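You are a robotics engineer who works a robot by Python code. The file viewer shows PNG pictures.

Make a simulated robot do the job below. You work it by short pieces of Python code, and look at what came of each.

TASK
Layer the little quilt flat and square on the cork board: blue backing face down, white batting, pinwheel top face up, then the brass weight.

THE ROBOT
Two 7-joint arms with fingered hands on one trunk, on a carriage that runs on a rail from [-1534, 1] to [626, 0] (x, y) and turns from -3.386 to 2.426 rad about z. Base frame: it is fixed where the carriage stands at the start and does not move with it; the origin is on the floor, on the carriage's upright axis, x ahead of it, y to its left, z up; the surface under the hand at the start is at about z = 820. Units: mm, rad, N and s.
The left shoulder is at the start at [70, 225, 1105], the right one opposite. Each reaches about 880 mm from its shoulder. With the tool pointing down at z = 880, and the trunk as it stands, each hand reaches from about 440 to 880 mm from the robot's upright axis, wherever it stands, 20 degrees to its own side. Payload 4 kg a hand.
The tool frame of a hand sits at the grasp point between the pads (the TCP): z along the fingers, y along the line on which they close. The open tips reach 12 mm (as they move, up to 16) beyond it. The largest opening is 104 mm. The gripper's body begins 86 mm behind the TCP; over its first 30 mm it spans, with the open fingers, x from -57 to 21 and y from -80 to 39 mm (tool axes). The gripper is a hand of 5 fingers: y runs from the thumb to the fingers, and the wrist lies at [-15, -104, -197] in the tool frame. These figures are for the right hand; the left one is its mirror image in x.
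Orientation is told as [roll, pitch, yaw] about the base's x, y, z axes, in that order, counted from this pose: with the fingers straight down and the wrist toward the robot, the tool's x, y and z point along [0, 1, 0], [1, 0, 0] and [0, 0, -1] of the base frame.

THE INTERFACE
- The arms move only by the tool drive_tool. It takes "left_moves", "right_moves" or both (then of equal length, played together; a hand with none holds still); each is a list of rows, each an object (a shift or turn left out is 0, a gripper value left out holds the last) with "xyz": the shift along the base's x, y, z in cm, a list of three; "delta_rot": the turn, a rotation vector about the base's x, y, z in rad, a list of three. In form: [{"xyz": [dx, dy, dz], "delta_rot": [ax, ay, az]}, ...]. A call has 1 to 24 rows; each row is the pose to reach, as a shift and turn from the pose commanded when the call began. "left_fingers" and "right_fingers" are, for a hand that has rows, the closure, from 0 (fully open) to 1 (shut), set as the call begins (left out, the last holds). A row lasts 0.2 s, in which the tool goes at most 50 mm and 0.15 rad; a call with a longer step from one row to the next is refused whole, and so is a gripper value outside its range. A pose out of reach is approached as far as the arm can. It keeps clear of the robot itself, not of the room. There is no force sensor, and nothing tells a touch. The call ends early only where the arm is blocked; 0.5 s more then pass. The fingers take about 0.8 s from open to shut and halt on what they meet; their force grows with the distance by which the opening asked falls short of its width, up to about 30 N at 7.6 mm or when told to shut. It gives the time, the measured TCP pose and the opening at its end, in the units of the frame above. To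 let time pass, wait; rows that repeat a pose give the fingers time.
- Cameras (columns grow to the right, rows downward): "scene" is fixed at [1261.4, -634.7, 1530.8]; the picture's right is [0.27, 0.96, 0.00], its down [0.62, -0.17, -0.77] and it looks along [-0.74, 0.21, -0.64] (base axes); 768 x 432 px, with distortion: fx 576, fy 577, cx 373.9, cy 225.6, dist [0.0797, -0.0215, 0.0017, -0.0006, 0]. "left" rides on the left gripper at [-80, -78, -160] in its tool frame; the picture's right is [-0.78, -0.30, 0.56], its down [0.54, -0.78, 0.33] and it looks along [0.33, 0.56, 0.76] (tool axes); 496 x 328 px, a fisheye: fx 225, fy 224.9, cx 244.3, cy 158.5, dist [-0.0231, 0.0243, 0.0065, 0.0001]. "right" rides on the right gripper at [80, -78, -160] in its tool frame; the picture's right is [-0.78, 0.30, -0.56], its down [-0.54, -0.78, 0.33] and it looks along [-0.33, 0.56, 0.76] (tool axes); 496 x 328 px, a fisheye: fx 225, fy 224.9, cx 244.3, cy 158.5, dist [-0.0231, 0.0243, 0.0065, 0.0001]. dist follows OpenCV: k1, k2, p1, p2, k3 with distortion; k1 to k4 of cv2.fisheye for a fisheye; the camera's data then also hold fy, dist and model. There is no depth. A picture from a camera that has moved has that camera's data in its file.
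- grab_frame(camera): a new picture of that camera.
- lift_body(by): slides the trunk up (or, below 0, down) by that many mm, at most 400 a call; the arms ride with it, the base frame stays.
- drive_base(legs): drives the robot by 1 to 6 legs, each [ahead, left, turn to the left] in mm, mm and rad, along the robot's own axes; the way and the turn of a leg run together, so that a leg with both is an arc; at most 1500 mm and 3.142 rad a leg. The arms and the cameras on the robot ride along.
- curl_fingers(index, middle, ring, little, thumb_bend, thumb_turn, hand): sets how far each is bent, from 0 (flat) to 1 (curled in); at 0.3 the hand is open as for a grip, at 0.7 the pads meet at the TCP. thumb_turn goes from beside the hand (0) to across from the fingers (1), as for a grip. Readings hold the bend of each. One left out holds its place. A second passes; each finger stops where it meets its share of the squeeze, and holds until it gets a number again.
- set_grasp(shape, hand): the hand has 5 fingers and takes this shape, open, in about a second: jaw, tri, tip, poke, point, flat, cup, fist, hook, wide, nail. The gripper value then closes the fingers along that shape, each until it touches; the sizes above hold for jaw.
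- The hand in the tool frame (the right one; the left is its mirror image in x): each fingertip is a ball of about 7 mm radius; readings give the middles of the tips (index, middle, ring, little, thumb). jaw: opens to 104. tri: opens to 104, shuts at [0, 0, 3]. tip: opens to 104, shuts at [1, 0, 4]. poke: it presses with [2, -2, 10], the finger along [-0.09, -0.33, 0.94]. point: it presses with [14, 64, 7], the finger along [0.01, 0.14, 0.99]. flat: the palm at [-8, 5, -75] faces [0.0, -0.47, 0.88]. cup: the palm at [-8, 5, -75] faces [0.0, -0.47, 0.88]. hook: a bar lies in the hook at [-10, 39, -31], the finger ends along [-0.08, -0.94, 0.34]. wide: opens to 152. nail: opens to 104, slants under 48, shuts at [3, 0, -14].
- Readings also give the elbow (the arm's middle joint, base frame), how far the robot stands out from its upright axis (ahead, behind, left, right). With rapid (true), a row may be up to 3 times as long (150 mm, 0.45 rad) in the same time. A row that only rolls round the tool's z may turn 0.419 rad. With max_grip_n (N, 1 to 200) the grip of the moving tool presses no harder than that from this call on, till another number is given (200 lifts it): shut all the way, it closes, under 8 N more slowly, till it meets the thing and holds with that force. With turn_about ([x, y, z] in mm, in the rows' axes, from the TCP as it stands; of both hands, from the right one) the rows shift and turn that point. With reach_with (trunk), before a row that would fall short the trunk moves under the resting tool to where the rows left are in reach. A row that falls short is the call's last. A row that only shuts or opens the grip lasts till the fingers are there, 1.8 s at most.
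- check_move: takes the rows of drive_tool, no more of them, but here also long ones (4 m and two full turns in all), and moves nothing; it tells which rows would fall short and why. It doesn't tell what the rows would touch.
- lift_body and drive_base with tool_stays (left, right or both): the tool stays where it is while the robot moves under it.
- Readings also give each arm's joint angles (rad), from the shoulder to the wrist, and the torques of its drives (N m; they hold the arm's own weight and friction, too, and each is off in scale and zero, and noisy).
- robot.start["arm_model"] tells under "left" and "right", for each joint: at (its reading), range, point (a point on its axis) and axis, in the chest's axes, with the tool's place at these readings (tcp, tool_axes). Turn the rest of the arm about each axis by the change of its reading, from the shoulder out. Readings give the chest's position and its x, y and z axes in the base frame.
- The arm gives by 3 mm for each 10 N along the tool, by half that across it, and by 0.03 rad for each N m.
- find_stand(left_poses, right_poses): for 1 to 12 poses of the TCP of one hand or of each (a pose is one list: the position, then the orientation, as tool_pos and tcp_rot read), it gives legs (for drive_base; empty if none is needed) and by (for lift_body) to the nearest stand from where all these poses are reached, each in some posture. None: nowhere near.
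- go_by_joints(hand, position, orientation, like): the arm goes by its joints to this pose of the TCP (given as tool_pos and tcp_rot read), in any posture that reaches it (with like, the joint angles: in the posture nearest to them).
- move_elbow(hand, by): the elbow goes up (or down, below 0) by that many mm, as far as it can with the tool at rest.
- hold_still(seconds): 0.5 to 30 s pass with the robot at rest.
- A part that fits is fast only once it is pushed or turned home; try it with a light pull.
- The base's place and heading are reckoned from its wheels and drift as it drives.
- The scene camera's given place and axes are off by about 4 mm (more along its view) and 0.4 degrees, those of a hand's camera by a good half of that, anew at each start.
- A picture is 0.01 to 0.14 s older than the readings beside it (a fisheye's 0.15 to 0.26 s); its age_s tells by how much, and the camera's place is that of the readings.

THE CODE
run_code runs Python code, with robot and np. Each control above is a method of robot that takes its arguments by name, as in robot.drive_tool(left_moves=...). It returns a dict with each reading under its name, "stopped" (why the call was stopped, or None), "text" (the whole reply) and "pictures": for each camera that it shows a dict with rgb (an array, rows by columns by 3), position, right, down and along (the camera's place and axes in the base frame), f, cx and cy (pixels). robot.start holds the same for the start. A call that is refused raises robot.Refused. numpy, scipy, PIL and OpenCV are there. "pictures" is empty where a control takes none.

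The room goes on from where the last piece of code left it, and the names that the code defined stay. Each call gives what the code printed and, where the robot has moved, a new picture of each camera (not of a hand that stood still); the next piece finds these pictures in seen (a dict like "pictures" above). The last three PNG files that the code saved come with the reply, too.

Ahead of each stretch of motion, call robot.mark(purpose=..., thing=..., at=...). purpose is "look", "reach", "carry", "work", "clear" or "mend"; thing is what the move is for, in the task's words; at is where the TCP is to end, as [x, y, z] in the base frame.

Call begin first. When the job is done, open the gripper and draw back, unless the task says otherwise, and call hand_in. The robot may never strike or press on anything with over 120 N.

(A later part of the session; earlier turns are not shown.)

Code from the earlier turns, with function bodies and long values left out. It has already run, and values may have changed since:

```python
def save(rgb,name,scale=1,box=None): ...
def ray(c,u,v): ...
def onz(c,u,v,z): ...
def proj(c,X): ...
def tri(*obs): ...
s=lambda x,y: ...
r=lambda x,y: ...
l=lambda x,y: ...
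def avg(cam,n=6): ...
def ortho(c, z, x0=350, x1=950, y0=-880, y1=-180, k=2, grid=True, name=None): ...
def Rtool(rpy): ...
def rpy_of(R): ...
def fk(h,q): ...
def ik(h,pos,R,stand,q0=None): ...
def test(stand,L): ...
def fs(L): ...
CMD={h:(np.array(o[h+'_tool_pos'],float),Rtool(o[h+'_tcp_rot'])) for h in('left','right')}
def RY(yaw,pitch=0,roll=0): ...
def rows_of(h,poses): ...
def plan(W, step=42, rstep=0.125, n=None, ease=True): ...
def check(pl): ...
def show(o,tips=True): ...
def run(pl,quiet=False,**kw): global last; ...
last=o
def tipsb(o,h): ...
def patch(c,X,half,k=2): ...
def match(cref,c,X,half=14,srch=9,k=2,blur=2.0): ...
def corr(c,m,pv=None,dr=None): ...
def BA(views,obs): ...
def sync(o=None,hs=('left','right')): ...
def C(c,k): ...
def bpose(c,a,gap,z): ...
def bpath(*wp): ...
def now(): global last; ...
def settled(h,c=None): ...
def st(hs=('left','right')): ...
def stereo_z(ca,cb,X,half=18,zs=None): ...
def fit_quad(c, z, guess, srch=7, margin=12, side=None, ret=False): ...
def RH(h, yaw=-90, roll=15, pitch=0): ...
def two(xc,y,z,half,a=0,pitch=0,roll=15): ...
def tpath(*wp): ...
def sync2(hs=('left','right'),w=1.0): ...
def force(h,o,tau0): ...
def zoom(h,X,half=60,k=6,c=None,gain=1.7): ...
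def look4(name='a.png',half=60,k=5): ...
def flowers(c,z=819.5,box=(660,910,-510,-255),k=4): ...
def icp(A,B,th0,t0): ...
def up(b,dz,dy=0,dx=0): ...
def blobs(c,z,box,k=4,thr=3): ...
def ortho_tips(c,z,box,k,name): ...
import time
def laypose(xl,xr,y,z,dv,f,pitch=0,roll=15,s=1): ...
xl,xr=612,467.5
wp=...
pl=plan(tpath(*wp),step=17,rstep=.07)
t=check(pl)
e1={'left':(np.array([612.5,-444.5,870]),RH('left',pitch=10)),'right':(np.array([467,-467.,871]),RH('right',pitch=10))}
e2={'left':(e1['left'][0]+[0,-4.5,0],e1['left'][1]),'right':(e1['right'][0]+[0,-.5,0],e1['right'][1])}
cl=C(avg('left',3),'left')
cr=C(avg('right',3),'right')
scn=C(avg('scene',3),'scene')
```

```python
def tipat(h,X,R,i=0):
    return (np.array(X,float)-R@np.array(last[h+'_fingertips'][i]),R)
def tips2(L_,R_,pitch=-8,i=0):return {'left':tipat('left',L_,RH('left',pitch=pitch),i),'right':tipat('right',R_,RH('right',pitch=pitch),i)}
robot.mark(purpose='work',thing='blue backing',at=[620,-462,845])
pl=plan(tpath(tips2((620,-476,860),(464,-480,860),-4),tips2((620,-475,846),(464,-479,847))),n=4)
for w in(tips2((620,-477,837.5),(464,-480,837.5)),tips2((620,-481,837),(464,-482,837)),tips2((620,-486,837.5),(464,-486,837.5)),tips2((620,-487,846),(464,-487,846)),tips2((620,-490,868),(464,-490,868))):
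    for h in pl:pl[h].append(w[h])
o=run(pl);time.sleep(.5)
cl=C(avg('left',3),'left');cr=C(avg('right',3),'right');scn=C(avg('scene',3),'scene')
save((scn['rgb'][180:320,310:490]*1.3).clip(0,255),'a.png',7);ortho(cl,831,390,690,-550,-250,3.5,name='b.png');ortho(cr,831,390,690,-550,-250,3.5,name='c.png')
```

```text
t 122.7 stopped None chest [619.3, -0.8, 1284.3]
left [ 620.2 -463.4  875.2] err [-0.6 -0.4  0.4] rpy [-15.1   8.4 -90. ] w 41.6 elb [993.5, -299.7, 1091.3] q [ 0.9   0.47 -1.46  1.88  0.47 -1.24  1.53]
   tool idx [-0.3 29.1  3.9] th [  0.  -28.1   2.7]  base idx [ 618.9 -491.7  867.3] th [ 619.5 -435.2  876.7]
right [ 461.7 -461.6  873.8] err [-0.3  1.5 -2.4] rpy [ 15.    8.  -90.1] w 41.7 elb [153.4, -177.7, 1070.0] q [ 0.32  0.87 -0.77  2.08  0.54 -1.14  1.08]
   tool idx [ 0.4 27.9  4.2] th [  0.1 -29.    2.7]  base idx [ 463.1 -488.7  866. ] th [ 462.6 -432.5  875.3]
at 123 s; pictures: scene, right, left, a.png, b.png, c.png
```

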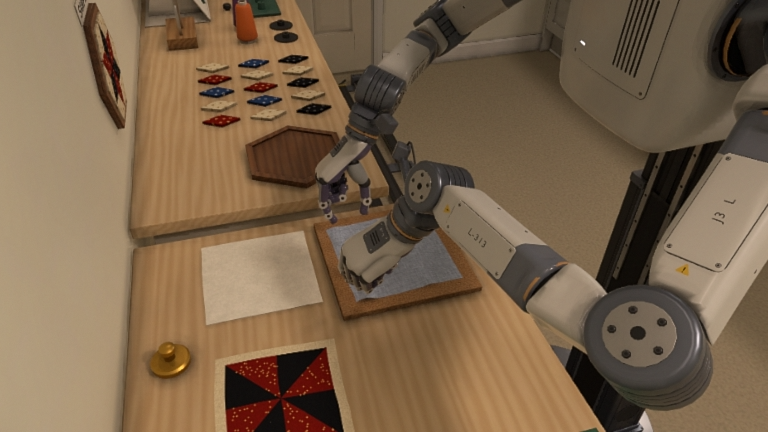

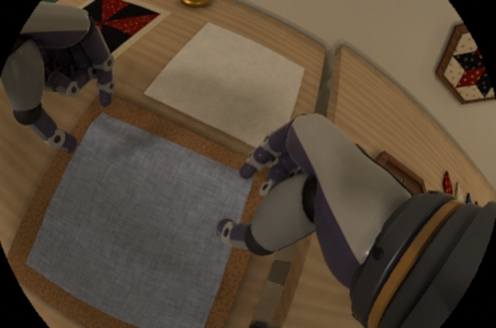

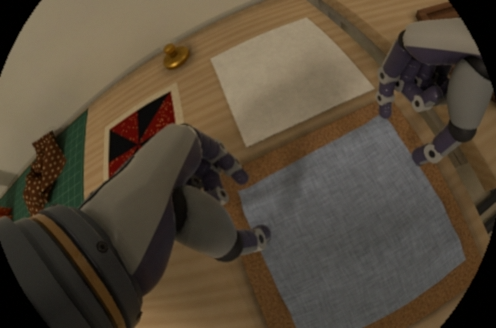

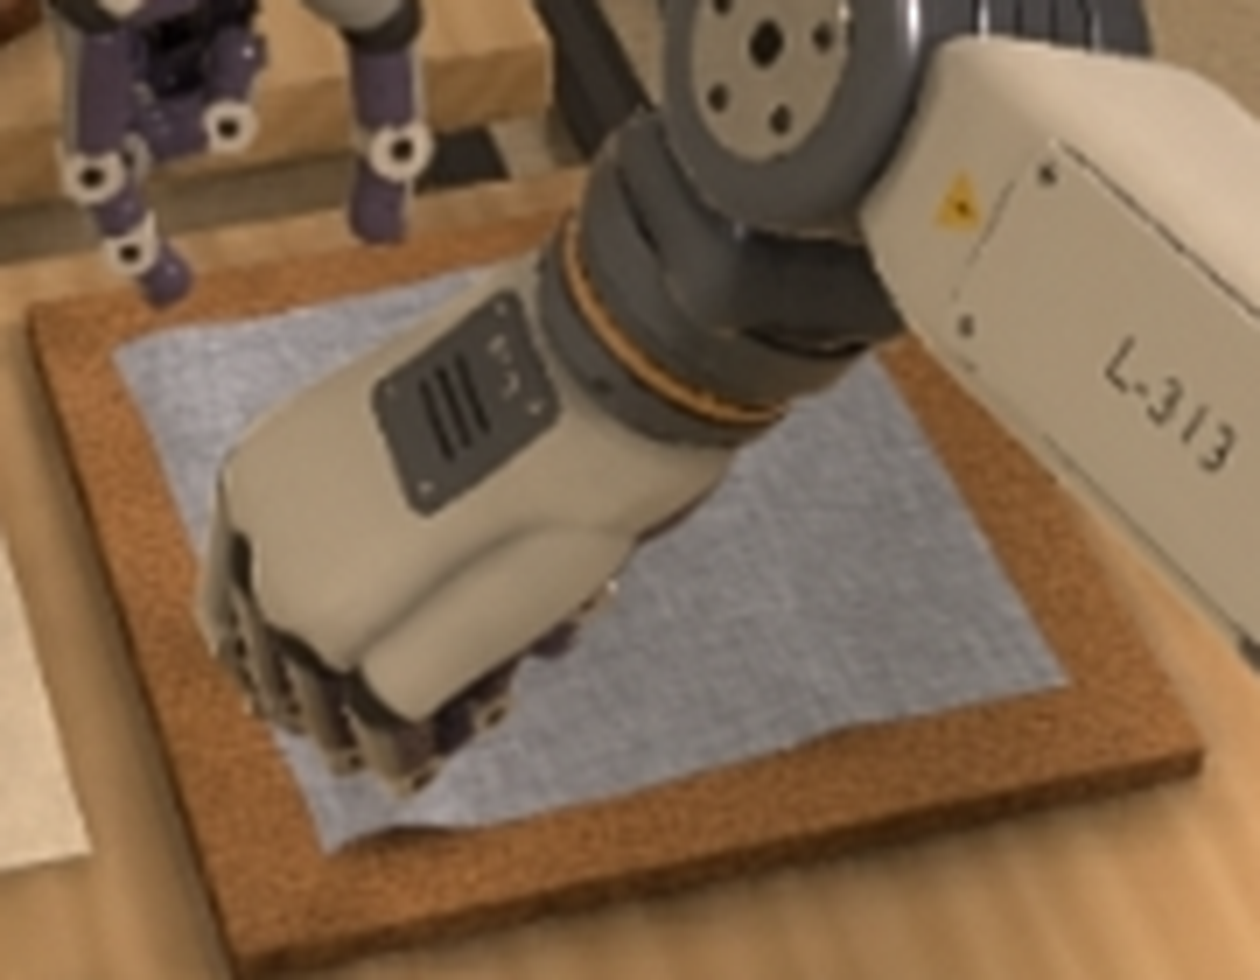

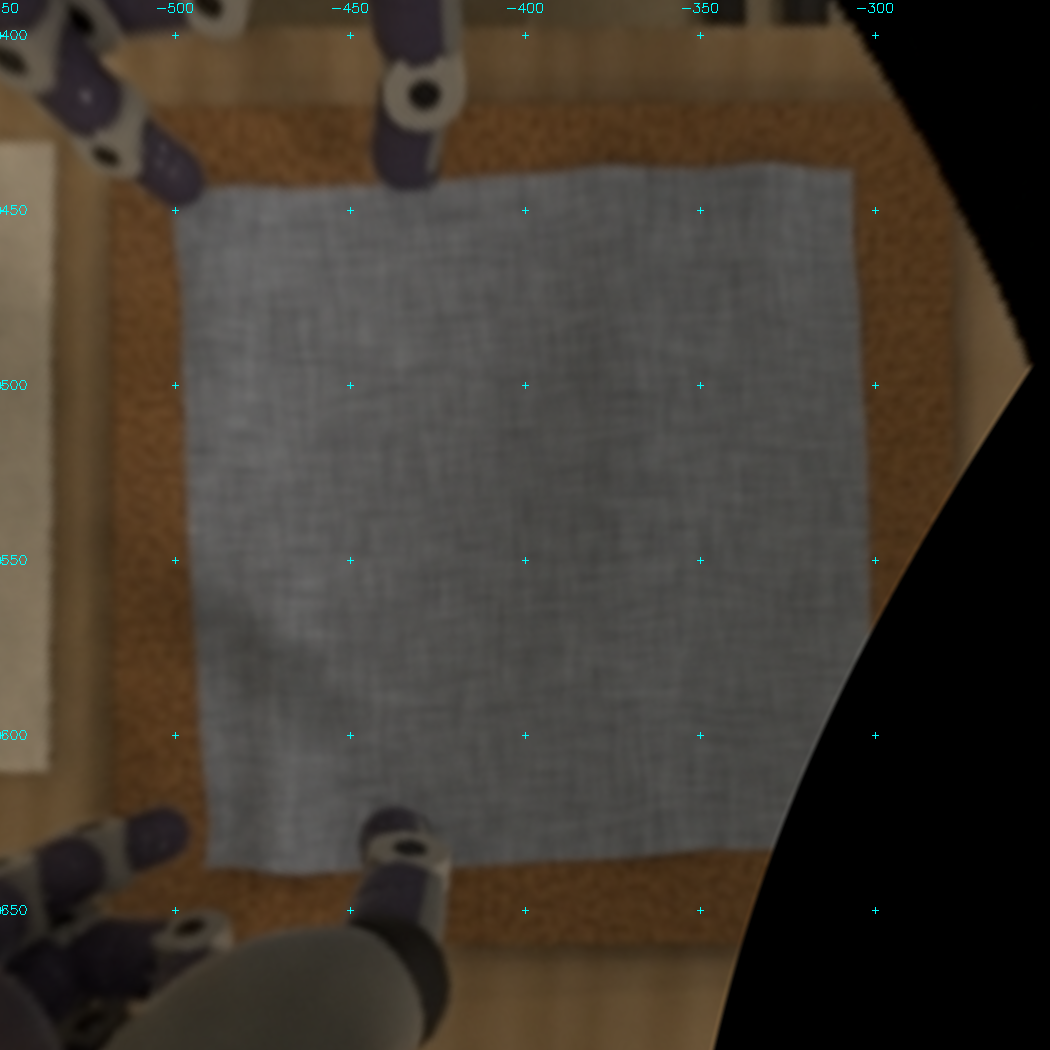

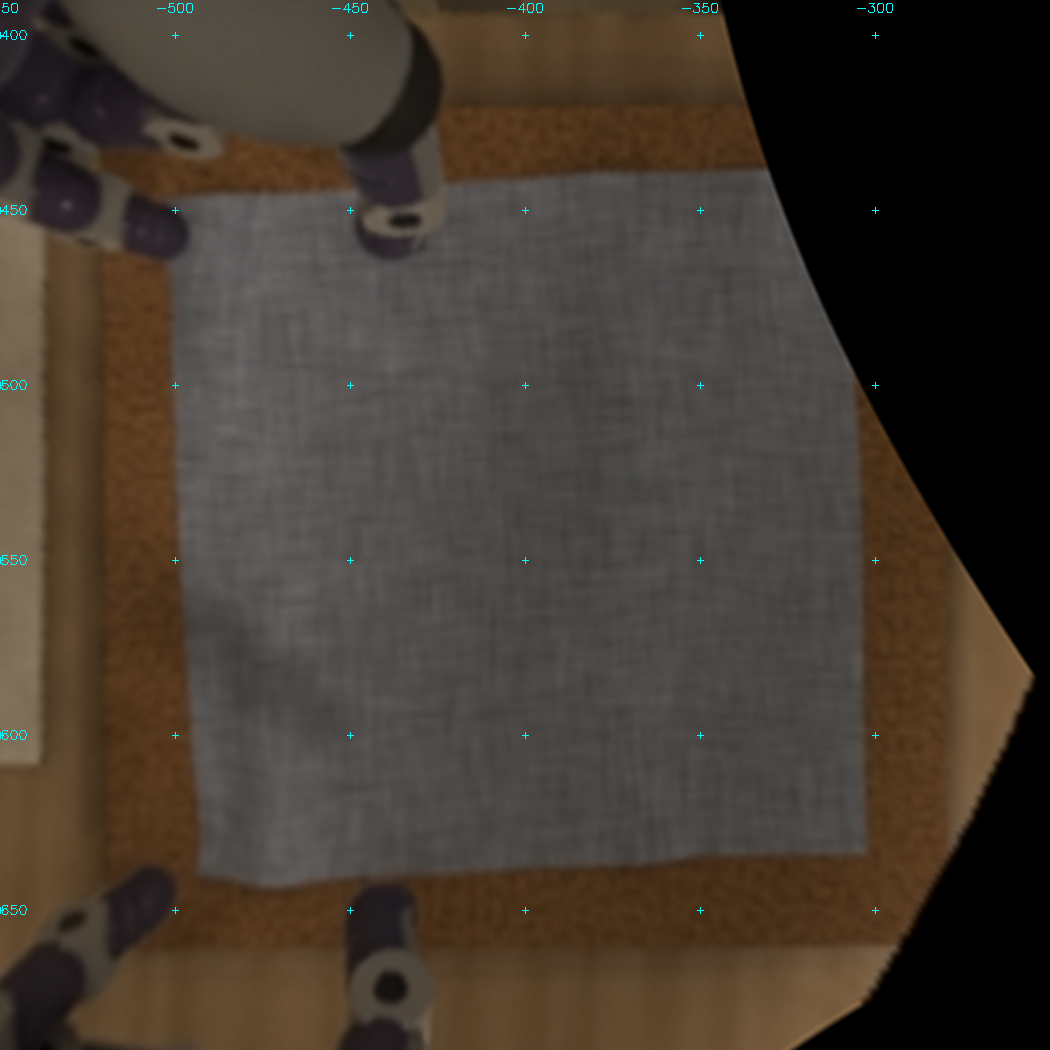

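```python
robot.mark(purpose='work',thing='blue backing',at=[631,-443,845])
RL=RH('left',pitch=-8)
o=run({'left':[tipat('left',X,RL) for X in((627,-472,856),(631,-468,844),(631,-469,837),(631,-472,837),(631,-473,845))]},quiet=True)
robot.mark(purpose='reach',thing='white batting',at=[593,-573,834])
w0={'left':(np.array([625,-470,876.]),RH('left',pitch=-7)),'right':(np.array([460,-480,876.]),RH('right',pitch=-7))}
pl=plan(tpath(w0,(520.3,-562,866,73,-.2,-1.5),(520.3,-573,846,73,-.2,-.7)),step=22)
o=run(pl,left_fingers=.56,right_fingers=.56);time.sleep(.3);st()
tl=np.array(o['left_joint torques']);tr=np.array(o['right_joint torques'])
cl=C(avg('left',4),'left');cr=C(avg('right',4),'right');scn=C(avg('scene',3),'scene')
ortho_tips(cl,821.5,(400,650,-650,-500),4.5,'a.png');ortho_tips(cr,821.5,(400,650,-650,-500),4.5,'b.png');save((scn['rgb'][180:330,200:490]*1.3).clip(0,255),'c.png',5)
```

```text
t 126.7 stopped None chest [618.3, -0.6, 1286.2]
left [ 593.7 -573.7  847. ] err [ 0.4 -0.4  1. ] rpy [-15.1   1.  -90.2] w 44.6 elb [938.8, -324.0, 1090.5] q [ 0.94  0.29 -1.46  1.46  0.42 -1.    1.42]
   tool idx [-0.6 29.8  4. ] th [ -0.4 -29.6   3.2]  base idx [ 592.  -603.4  842.8] th [ 592.6 -544.   844.5]
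right [ 447.6 -572.   847.4] err [0.3 0.7 1.4] rpy [ 15.2   1.  -90.2] w 45.3 elb [188.4, -218.3, 1054.9] q [ 0.45  0.73 -0.78  1.71  0.54 -0.93  0.89]
   tool idx [-0.3 29.9  4.4] th [ -0.1 -30.2   3. ]  base idx [ 448.3 -601.8  842.6] th [ 448.4 -541.8  845. ]
left settled [ 593.7 -575.1  846.9] err [ 0.4 -1.8  0.9] [-15.2   0.9 -90.1]
right settled [ 448.  -572.1  846.6] err [0.7 0.7 0.6] [ 15.1   0.8 -90.3]
at 127 s; pictures: scene, right, left, a.png, b.png, c.png
```

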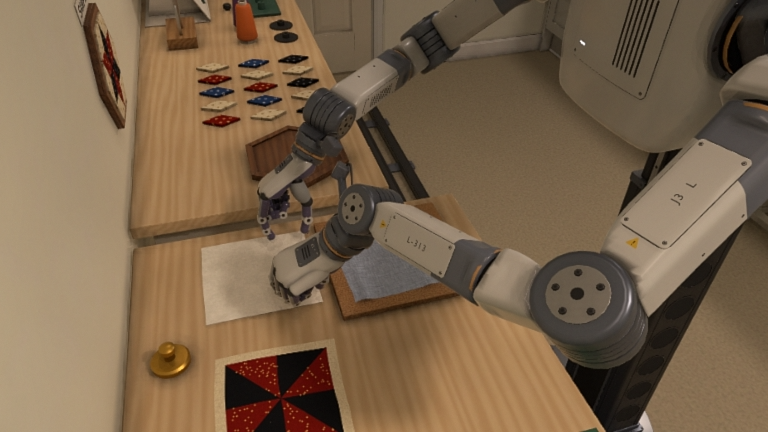

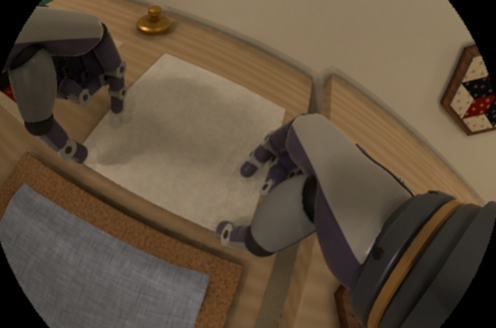

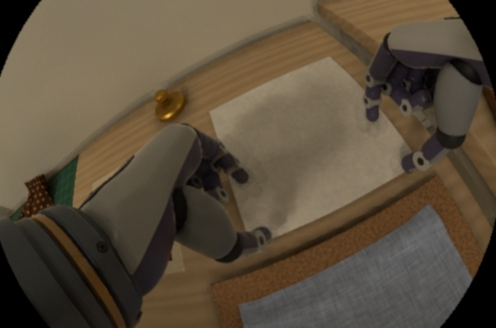

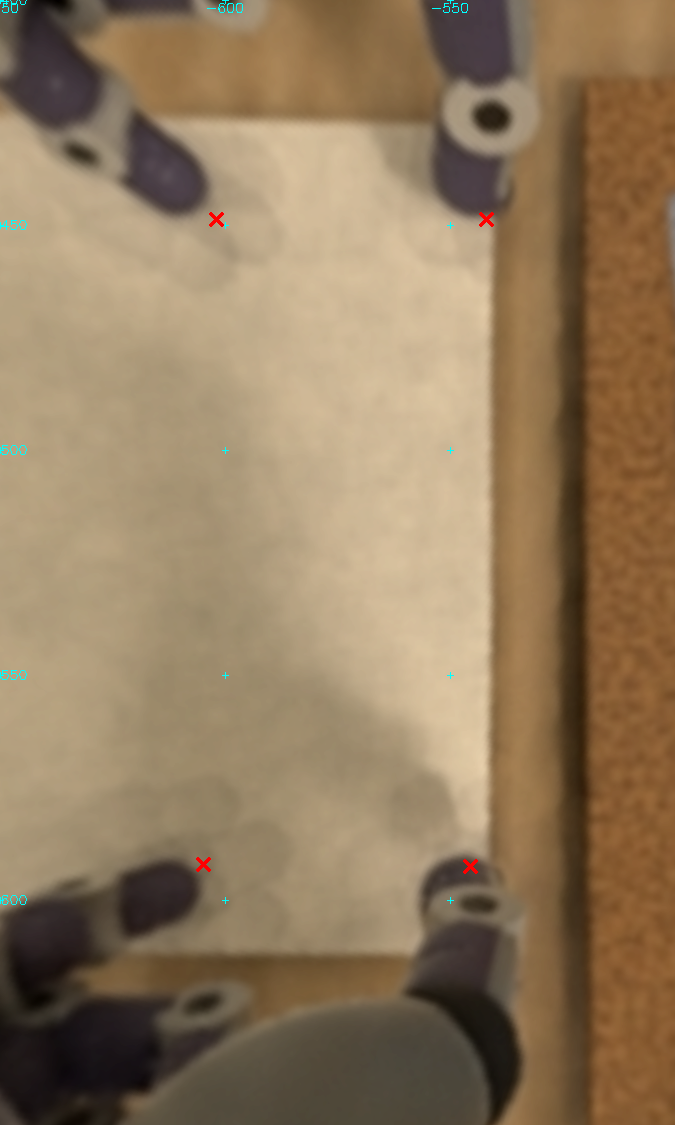

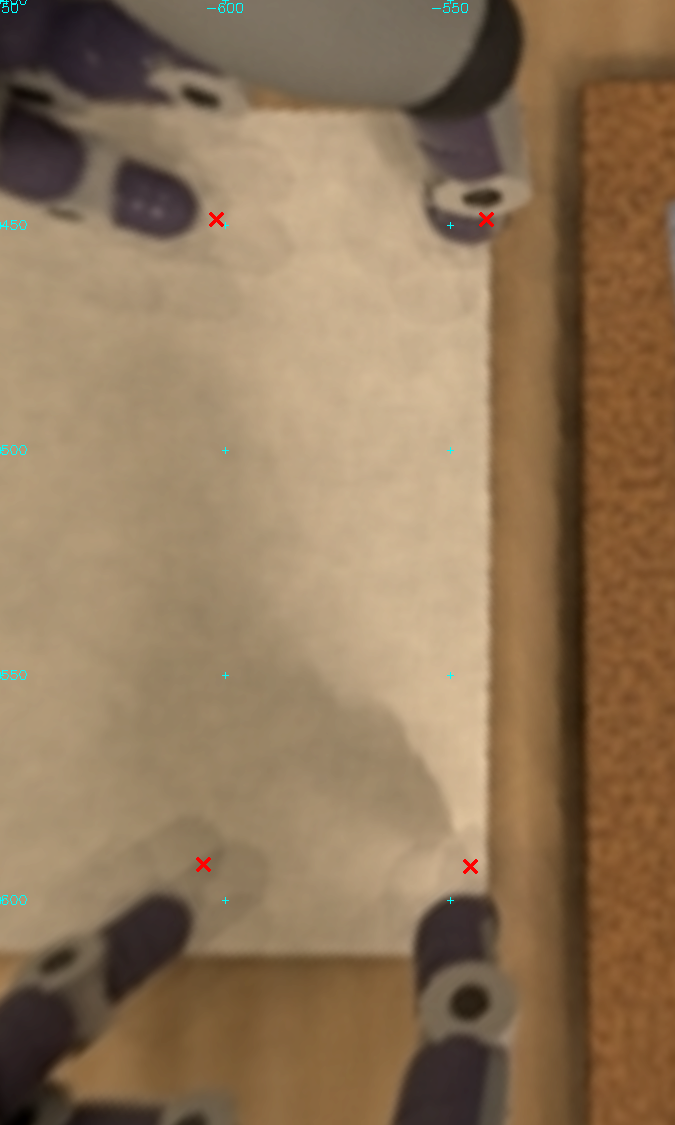

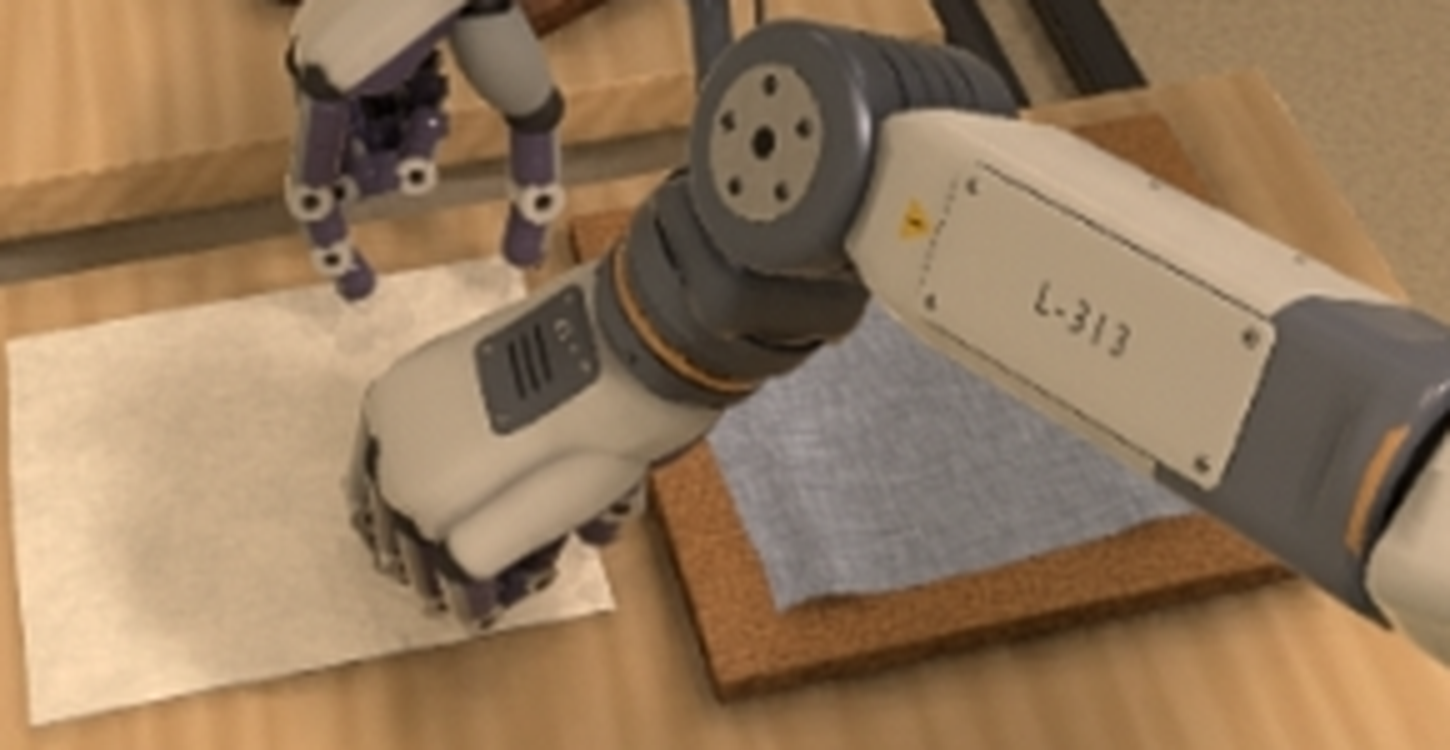

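```python
d0={h:CMD[h] for h in CMD};d0['left']=(d0['left'][0]+[0,2.5,0],d0['left'][1])
d1=up(d0,-16)
o=run(tpath(up(d0,-8),up(d0,-14),d1));print(force('left',last,tl),force('right',last,tr))
o=run(tpath(d1,d1),left_fingers=.74,right_fingers=.74,max_grip_n=15);print(force('left',last,tl),force('right',last,tr))
cl,cr=look4('c.png',half=60,k=5)
```

```text
t 127.6 stopped None chest [618.9, 1.5, 1284.9]
left [ 594.4 -572.5  834.2] err [ 1.1 -1.7  4.2] rpy [-15.    0.7 -90.1] w 44.7 elb [936.9, -317.8, 1085.8] q [ 0.91  0.29 -1.46  1.44  0.39 -0.97  1.43]
   tool idx [-0.6 29.8  4. ] th [ -0.4 -29.6   3.2]  base idx [ 592.7 -602.2  830.1] th [ 593.3 -542.9  831.6]
right [ 446.8 -573.4  834.1] err [-0.5 -0.7  4.1] rpy [ 15.2   0.7 -90.2] w 45.3 elb [192.1, -215.8, 1051.6] q [ 0.44  0.72 -0.78  1.67  0.52 -0.89  0.88]
   tool idx [-0.3 29.9  4.4] th [ -0.1 -30.2   3. ]  base idx [ 447.5 -603.2  829.4] th [ 447.6 -543.2  831.5]
(array([ 0.5, -0.7,  2.5]), array([ 0. , -0.3,  0.1, -0.1,  0. , -0.1,  0. ])) (array([-1.4,  1.8,  4.9]), array([ 0.3, -0.8,  0.3, -0.2,  0. , -0.1, -0. ]))
t 128.8 stopped None chest [619.0, -1.2, 1285.3]
left [ 594.8 -572.1  830.4] err [ 1.5 -1.3  0.4] rpy [-15.2   0.9 -90.1] w 24.5 elb [936.1, -320.2, 1082.6] q [ 0.91  0.29 -1.46  1.44  0.39 -0.97  1.43]
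   tool idx [-1.9  8.8  1. ] th [-0.9 -9.2  0.3]  base idx [ 592.7 -580.9  829.8] th [ 593.9 -562.9  830.5]
right [ 447.6 -572.6  830.6] err [0.3 0.1 0.6] rpy [ 15.1   0.9 -90.2] w 25.8 elb [192.6, -216.3, 1046.9] q [ 0.44  0.71 -0.78  1.67  0.52 -0.89  0.88]
   tool idx [ 2.1  9.1 -0.6] th [  1.5 -10.7   0.2]  base idx [ 449.4 -581.7  831.6] th [ 449.1 -561.9  831. ]
(array([ 0.9, -0.1,  1. ]), array([ 0.3, -0.5,  0.1, -0.2,  0.1, -0.1, -0.1])) (array([-1.1,  1.1,  2.1]), array([ 0.9, -0.6,  0. , -0.3,  0.1, -0.1, -0.1]))
at 129 s; pictures: scene, right, left, c.png
```

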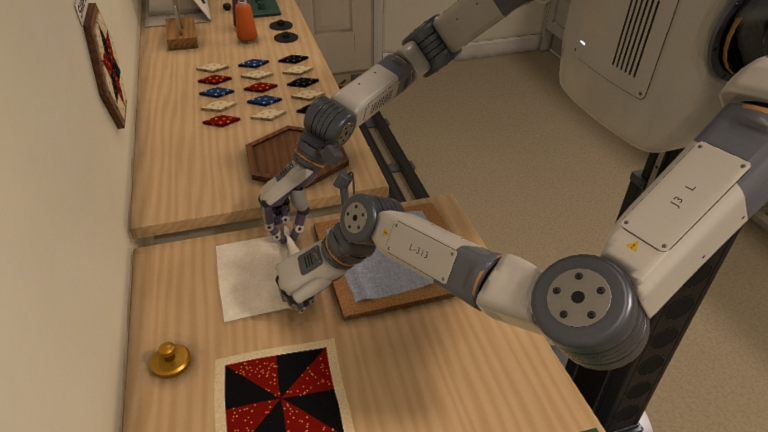

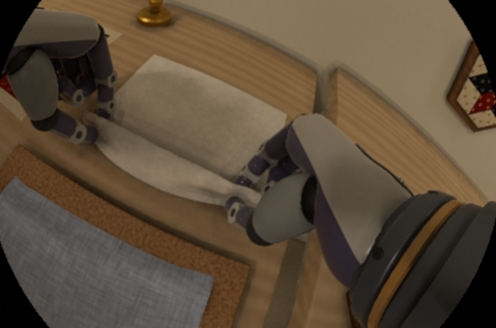

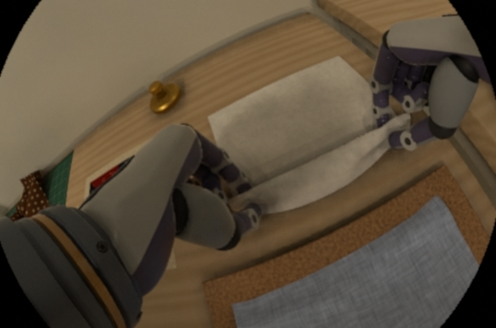

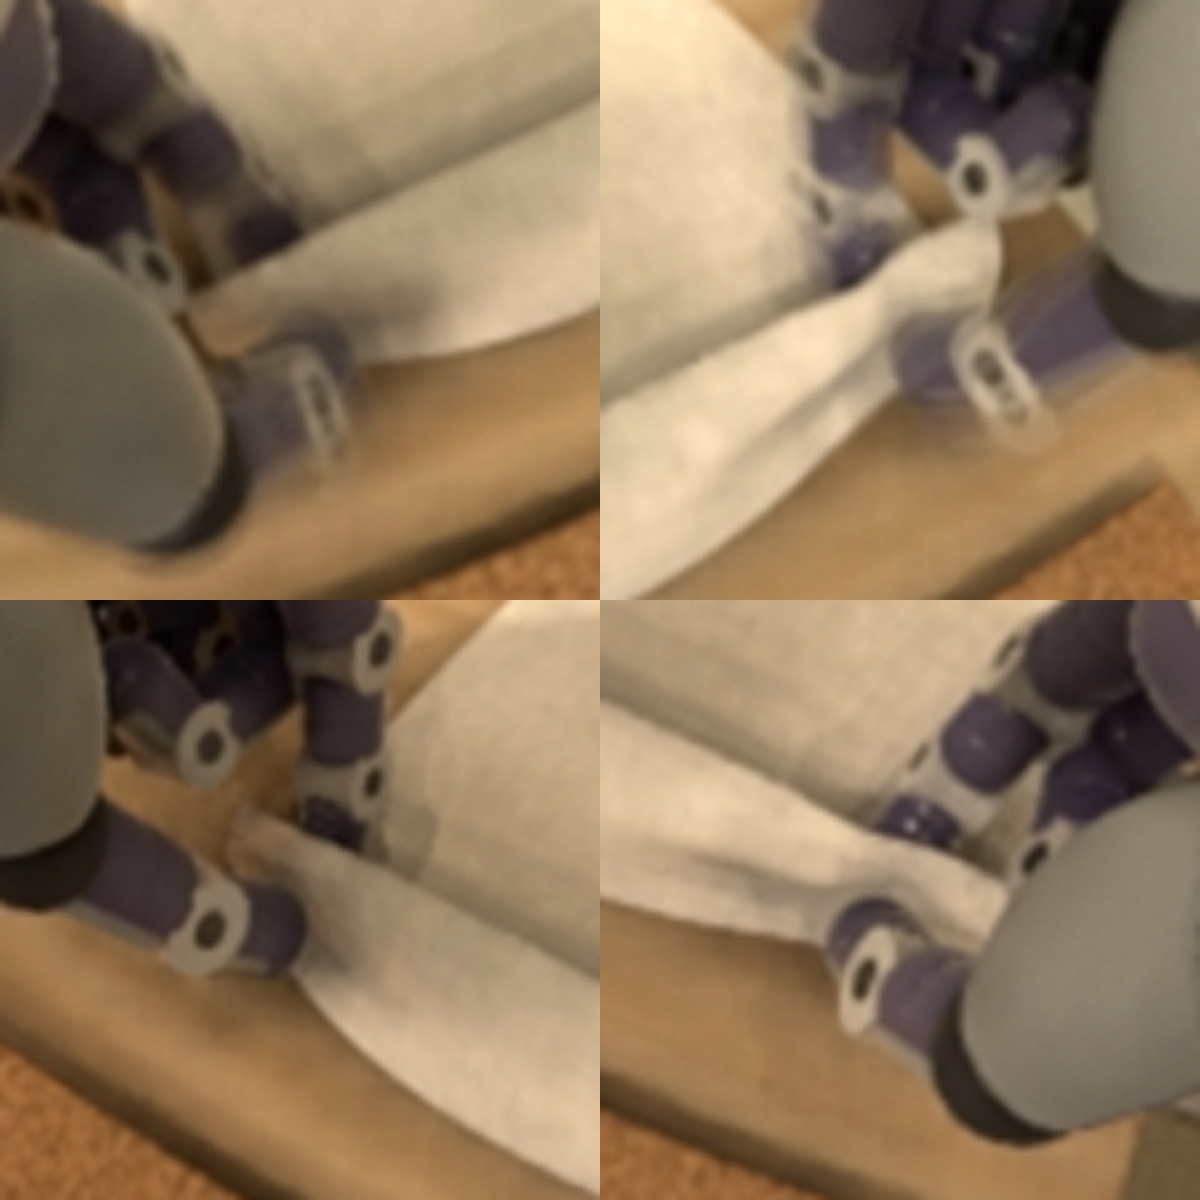

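```python
o=run(tpath(d1,up(d1,1),up(d1,3)),left_fingers=1,right_fingers=1,max_grip_n=10)
robot.mark(purpose='carry',thing='white batting',at=[612,-335,870])
o=run(plan(tpath((520.3,-574,850,73,0,0),(521,-585,900,73.3,0,0)),step=20),quiet=False)
cl,cr=look4('c.png',half=80,k=4)
```

```text
t 130.4 stopped None chest [619.1, -1.0, 1285.4]
left [ 594.1 -572.2  832.5] err [ 0.8 -1.4 -0.5] rpy [-15.2   1.  -90.1] w 9.4 elb [935.0, -321.6, 1084.4] q [ 0.91  0.29 -1.46  1.44  0.39 -0.98  1.43]
   tool idx [-2.6  8.6  2.7] th [-0.9 -7.3  2.1]  base idx [ 590.9 -580.8  830.4] th [ 592.7 -564.9  830.8]
right [ 447.5 -573.3  833. ] err [ 0.2 -0.6 -0. ] rpy [ 15.1   0.9 -90.2] w 9.4 elb [190.9, -217.4, 1050.1] q [ 0.44  0.72 -0.78  1.68  0.52 -0.9   0.88]
   tool idx [2.4 8.6 2.6] th [-0.2 -8.5  2.4]  base idx [ 450.5 -581.9  831. ] th [ 448.  -564.8  830.8]
t 132.1 stopped None chest [619.1, -1.2, 1284.8]
left [ 594.3 -583.7  900.2] err [0.  1.3 0.2] rpy [-15.1   0.6 -90.1] w 8.5 elb [946.2, -336.4, 1110.5] q [ 1.01  0.31 -1.41  1.54  0.5  -1.09  1.39]
   tool idx [-0.9  8.5  2.9] th [ 0.2 -7.   1.5]  base idx [ 592.7 -592.2  897.6] th [ 594.1 -576.7  898.8]
right [ 446.8 -584.3  900.1] err [-0.9  0.7  0.1] rpy [ 15.1   0.4 -90.2] w 7.6 elb [180.0, -233.2, 1071.3] q [ 0.53  0.76 -0.76  1.78  0.61 -1.04  0.9 ]
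   tool idx [2.4 8.6 2.6] th [-0.2 -8.5  2.4]  base idx [ 449.8 -592.9  898.2] th [ 447.3 -575.8  897.8]
at 132 s; pictures: scene, right, left, c.png
```

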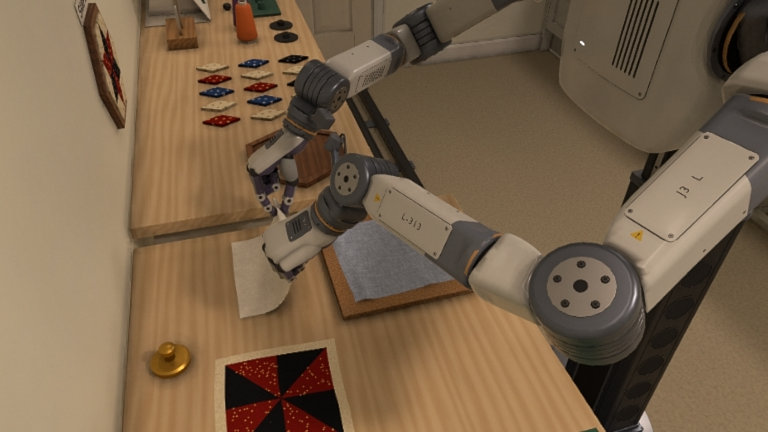

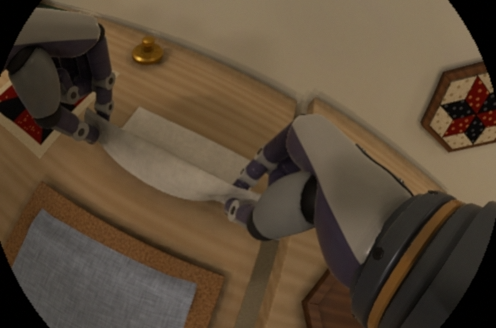

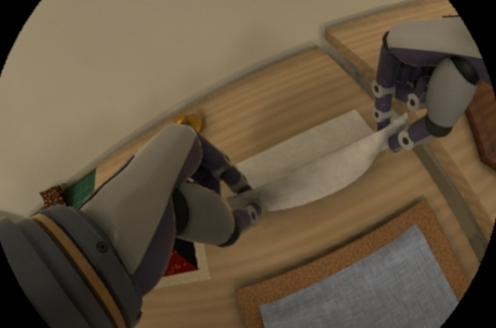

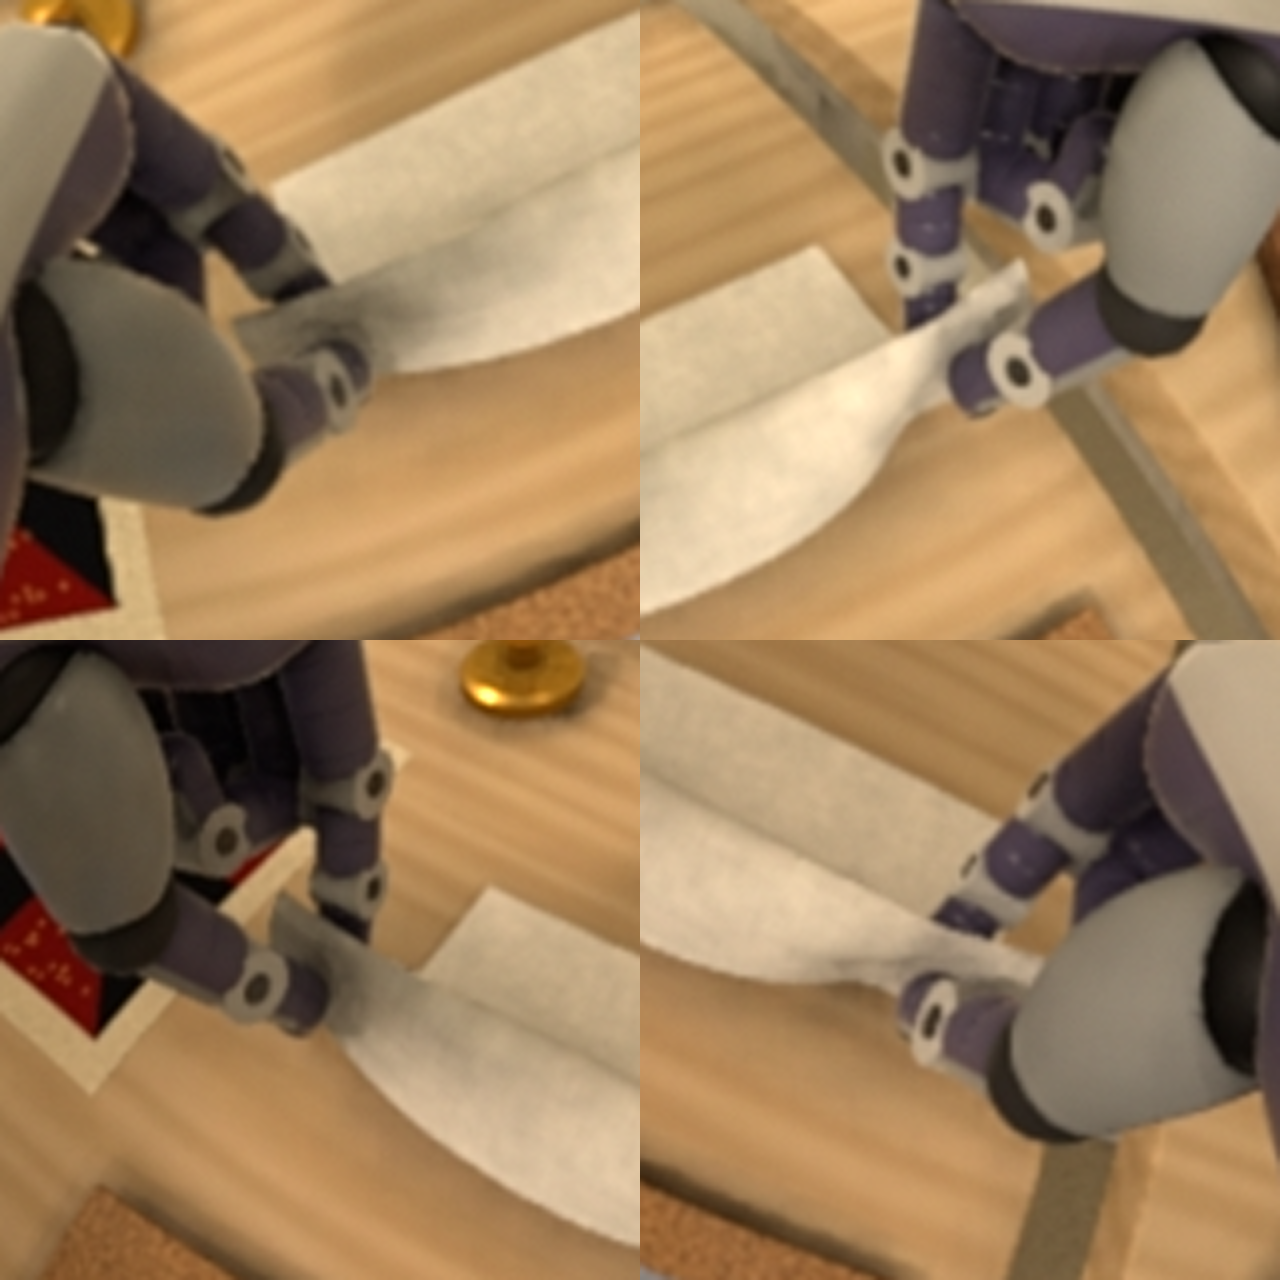

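```python
pl=plan(tpath((523,-590,955,73.3,0,0),(530,-560,992,73.3,1,0),(541,-500,990,73.3,2,0)),step=22);t=check(pl);print(len(pl['left']),t.split('\n')[0])
if t.startswith('every'):
    o=run(pl);time.sleep(1.5);st()
    scn=C(avg('scene',3),'scene');cl=C(avg('left',3),'left');cr=C(avg('right',3),'right')
    save((cl['rgb'][110:260,220:430]*1.5).clip(0,255),'b.png',6);save((cr['rgb'][100:250,60:270]*1.5).clip(0,255),'c.png',6);save(scn['rgb'][160:320,290:490],'a.png',6)
```

```text
10 every row is in reach
t 134.6 stopped None chest [618.7, -0.1, 1286.0]
left [ 616.  -499.   990.4] err [ 1.7 -1.6  0.4] rpy [-15.1   0.5 -88.1] w 8.5 elb [992.5, -330.8, 1140.1] q [ 1.08  0.45 -1.38  2.01  0.53 -1.42  1.56]
   tool idx [-0.9  8.5  2.9] th [ 0.2 -7.   1.5]  base idx [ 614.7 -507.5  987.8] th [ 615.6 -492.   989. ]
right [ 467.9 -503.3  990.2] err [ 0.2 -0.7  0.2] rpy [ 15.2   0.2 -88. ] w 7.5 elb [145.8, -219.1, 1101.6] q [ 0.53  0.89 -0.71  2.18  0.66 -1.28  1.05]
   tool idx [2.4 8.6 2.6] th [-0.2 -8.5  2.4]  base idx [ 471.2 -511.8  988.3] th [ 468.  -494.8  987.9]
left settled [ 614.2 -499.5  991.6] err [-0.  -2.1  1.6] [-15.5   0.5 -88.1]
right settled [ 469.1 -503.6  990.7] err [ 1.4 -1.   0.7] [ 15.1   0.2 -88.1]
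at 137 s; pictures: scene, right, left, b.png, c.png, a.png
```

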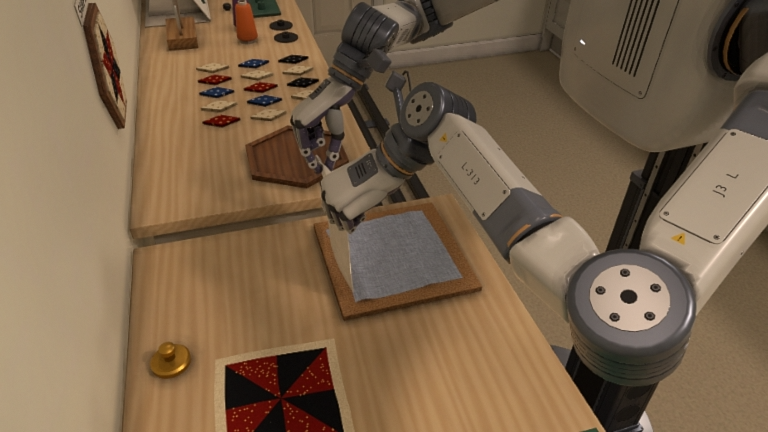

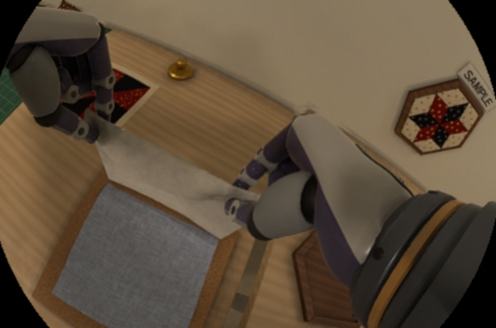

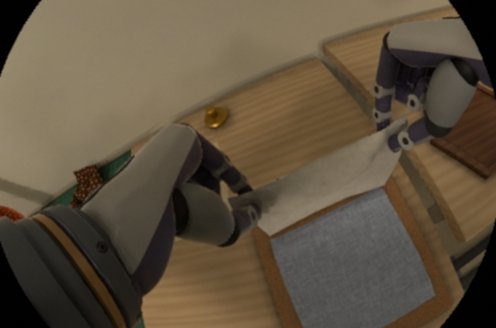

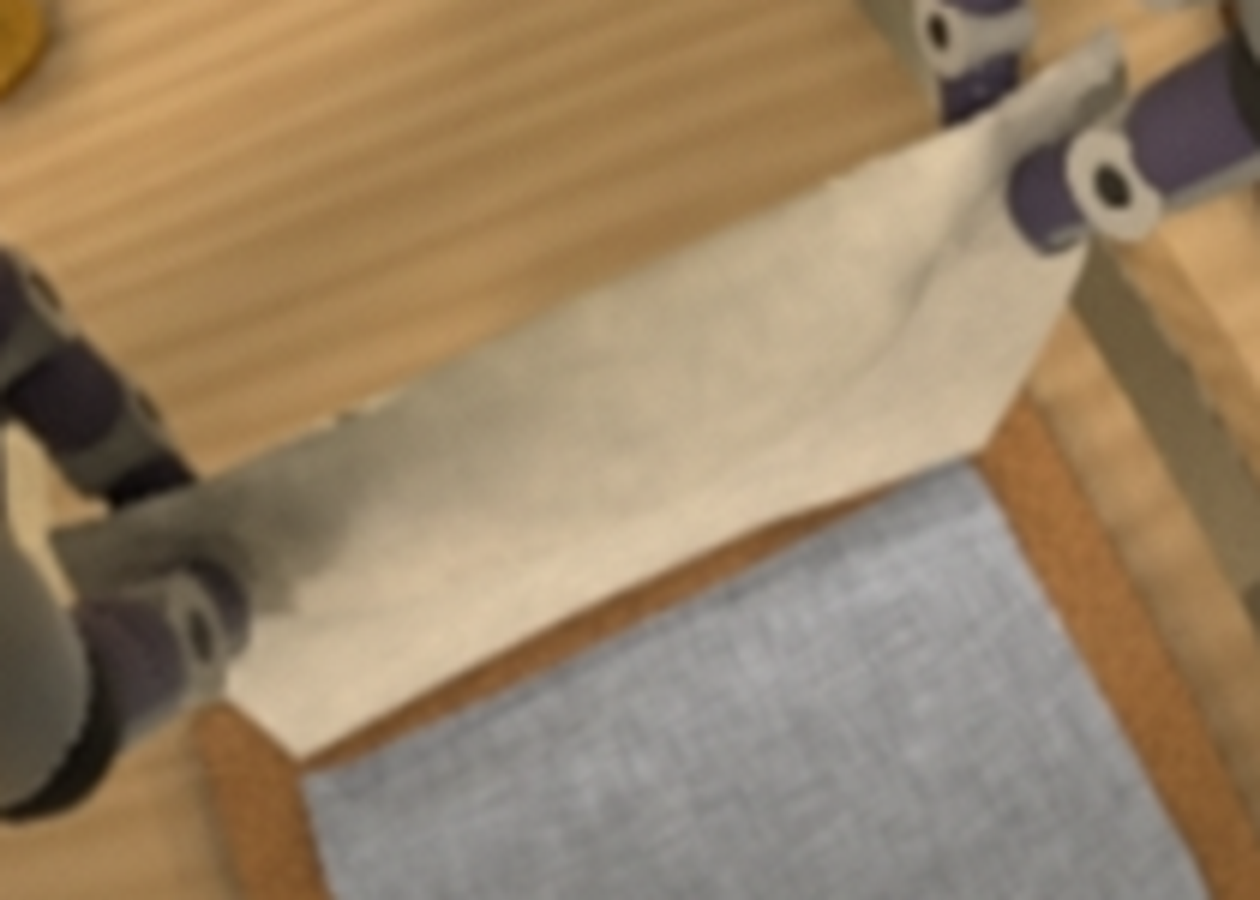

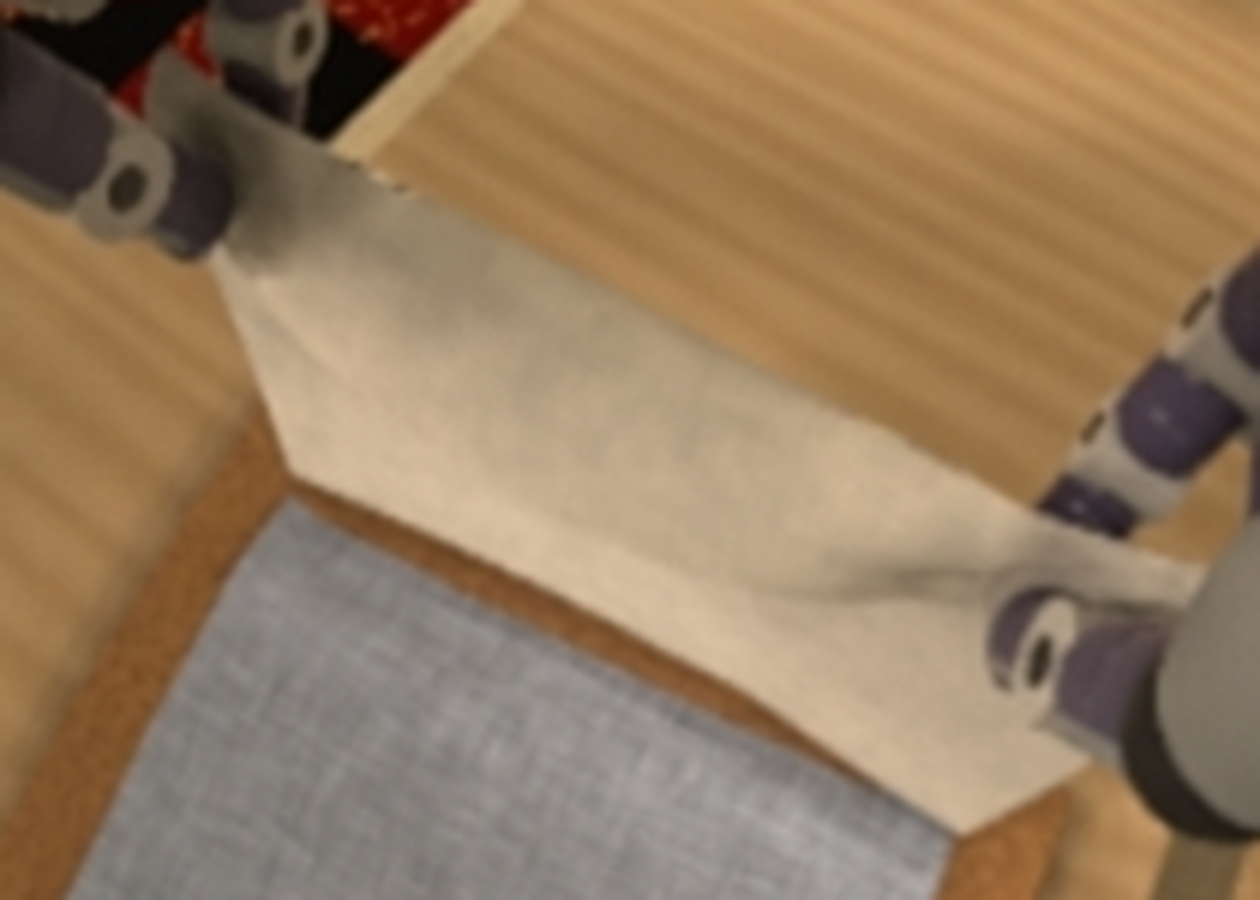

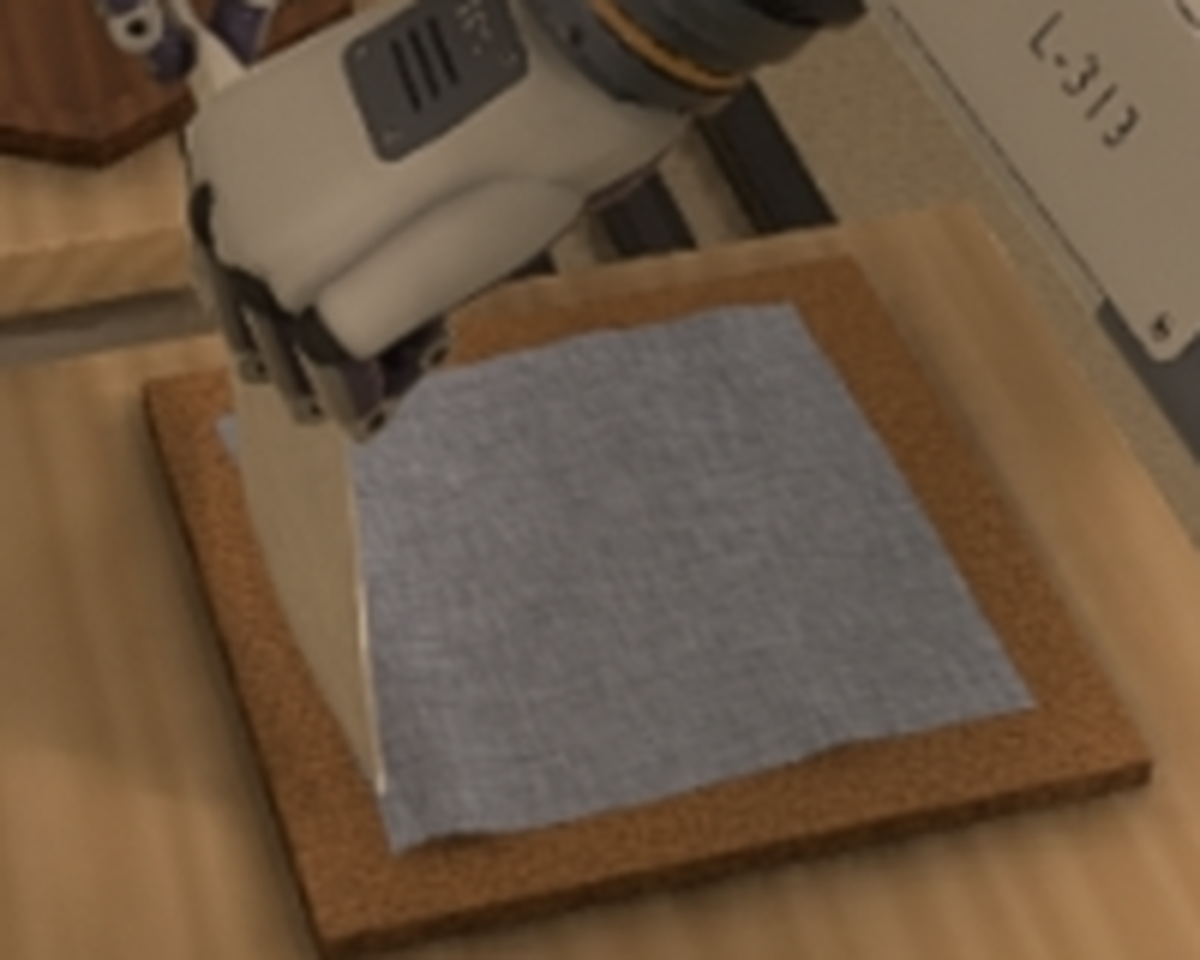

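```python
def px(c,x0,y0,k):return lambda x,y:(c,x0+(x+.5)/k-.5,y0+(y+.5)/k-.5)
s=px(scn,290,160,6);l=px(cl,220,110,6);r=px(cr,60,100,6)
print('white L',tri(s(382,798),l(299,761),r(291,471)),'R',tri(l(984,451),r(963,837),s(236,412)),tri(l(984,451),r(963,837)))
print('blue L',tri(s(398,857),l(301,773),r(290,497)),'R',tri(s(216,420),l(970,460),r(952,836)))
qb=fit_quad(scn,831,[(444,-500),(639,-492),(633,-302),(438,-307)],srch=6)
print([onz(*s(*p),831).round(1) for p in((216,420),(398,857),(1036,706),(791,303))])
qB=fit_quad(scn,829,[(420,-519),(660,-517),(659,-277),(419,-279)],srch=5)
ortho(scn,831,390,690,-550,-250,3.5,name='a.png')
```

```text
white L (array([ 633.6, -494.3,  848.9]), [0.3, 1.4, 1.3]) R (array([ 442.4, -496.4,  830.3]), [3.1, 1.6, 2.8]) (array([ 446.9, -493.5,  849.2]), [0.1, 0.1])
blue L (array([ 637.8, -493. ,  829.9]), [1.9, 2.4, 1.0]) R (array([ 443.8, -498.8,  826.4]), [2.1, 1.5, 2.2])
corners [[446.7, -501.9], [642.2, -497.2], [631.4, -301.7], [436.9, -308.3]] ctr [ 539.3 -402.3] sides [195.5 195.8 194.6 193.8] ang [1.4 3.1 2.  2.9] [(33, 58), (39, 56), (53, 58), (32, 57)]
[array([ 448.3, -501.6,  831. ]), array([ 639.9, -491.7,  831. ]), array([ 633.1, -302.8,  831. ]), array([ 441.5, -309.4,  831. ])]
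corners [[421.2, -520.1], [661.2, -517.9], [659.5, -277.1], [419.5, -280.5]] ctr [ 540.4 -398.9] sides [240.  240.8 240.  239.6] ang [0.5 0.4 0.8 0.4] [(70, 73), (73, 73), (44, 73), (51, 73)]
at 137 s; pictures: a.png
```

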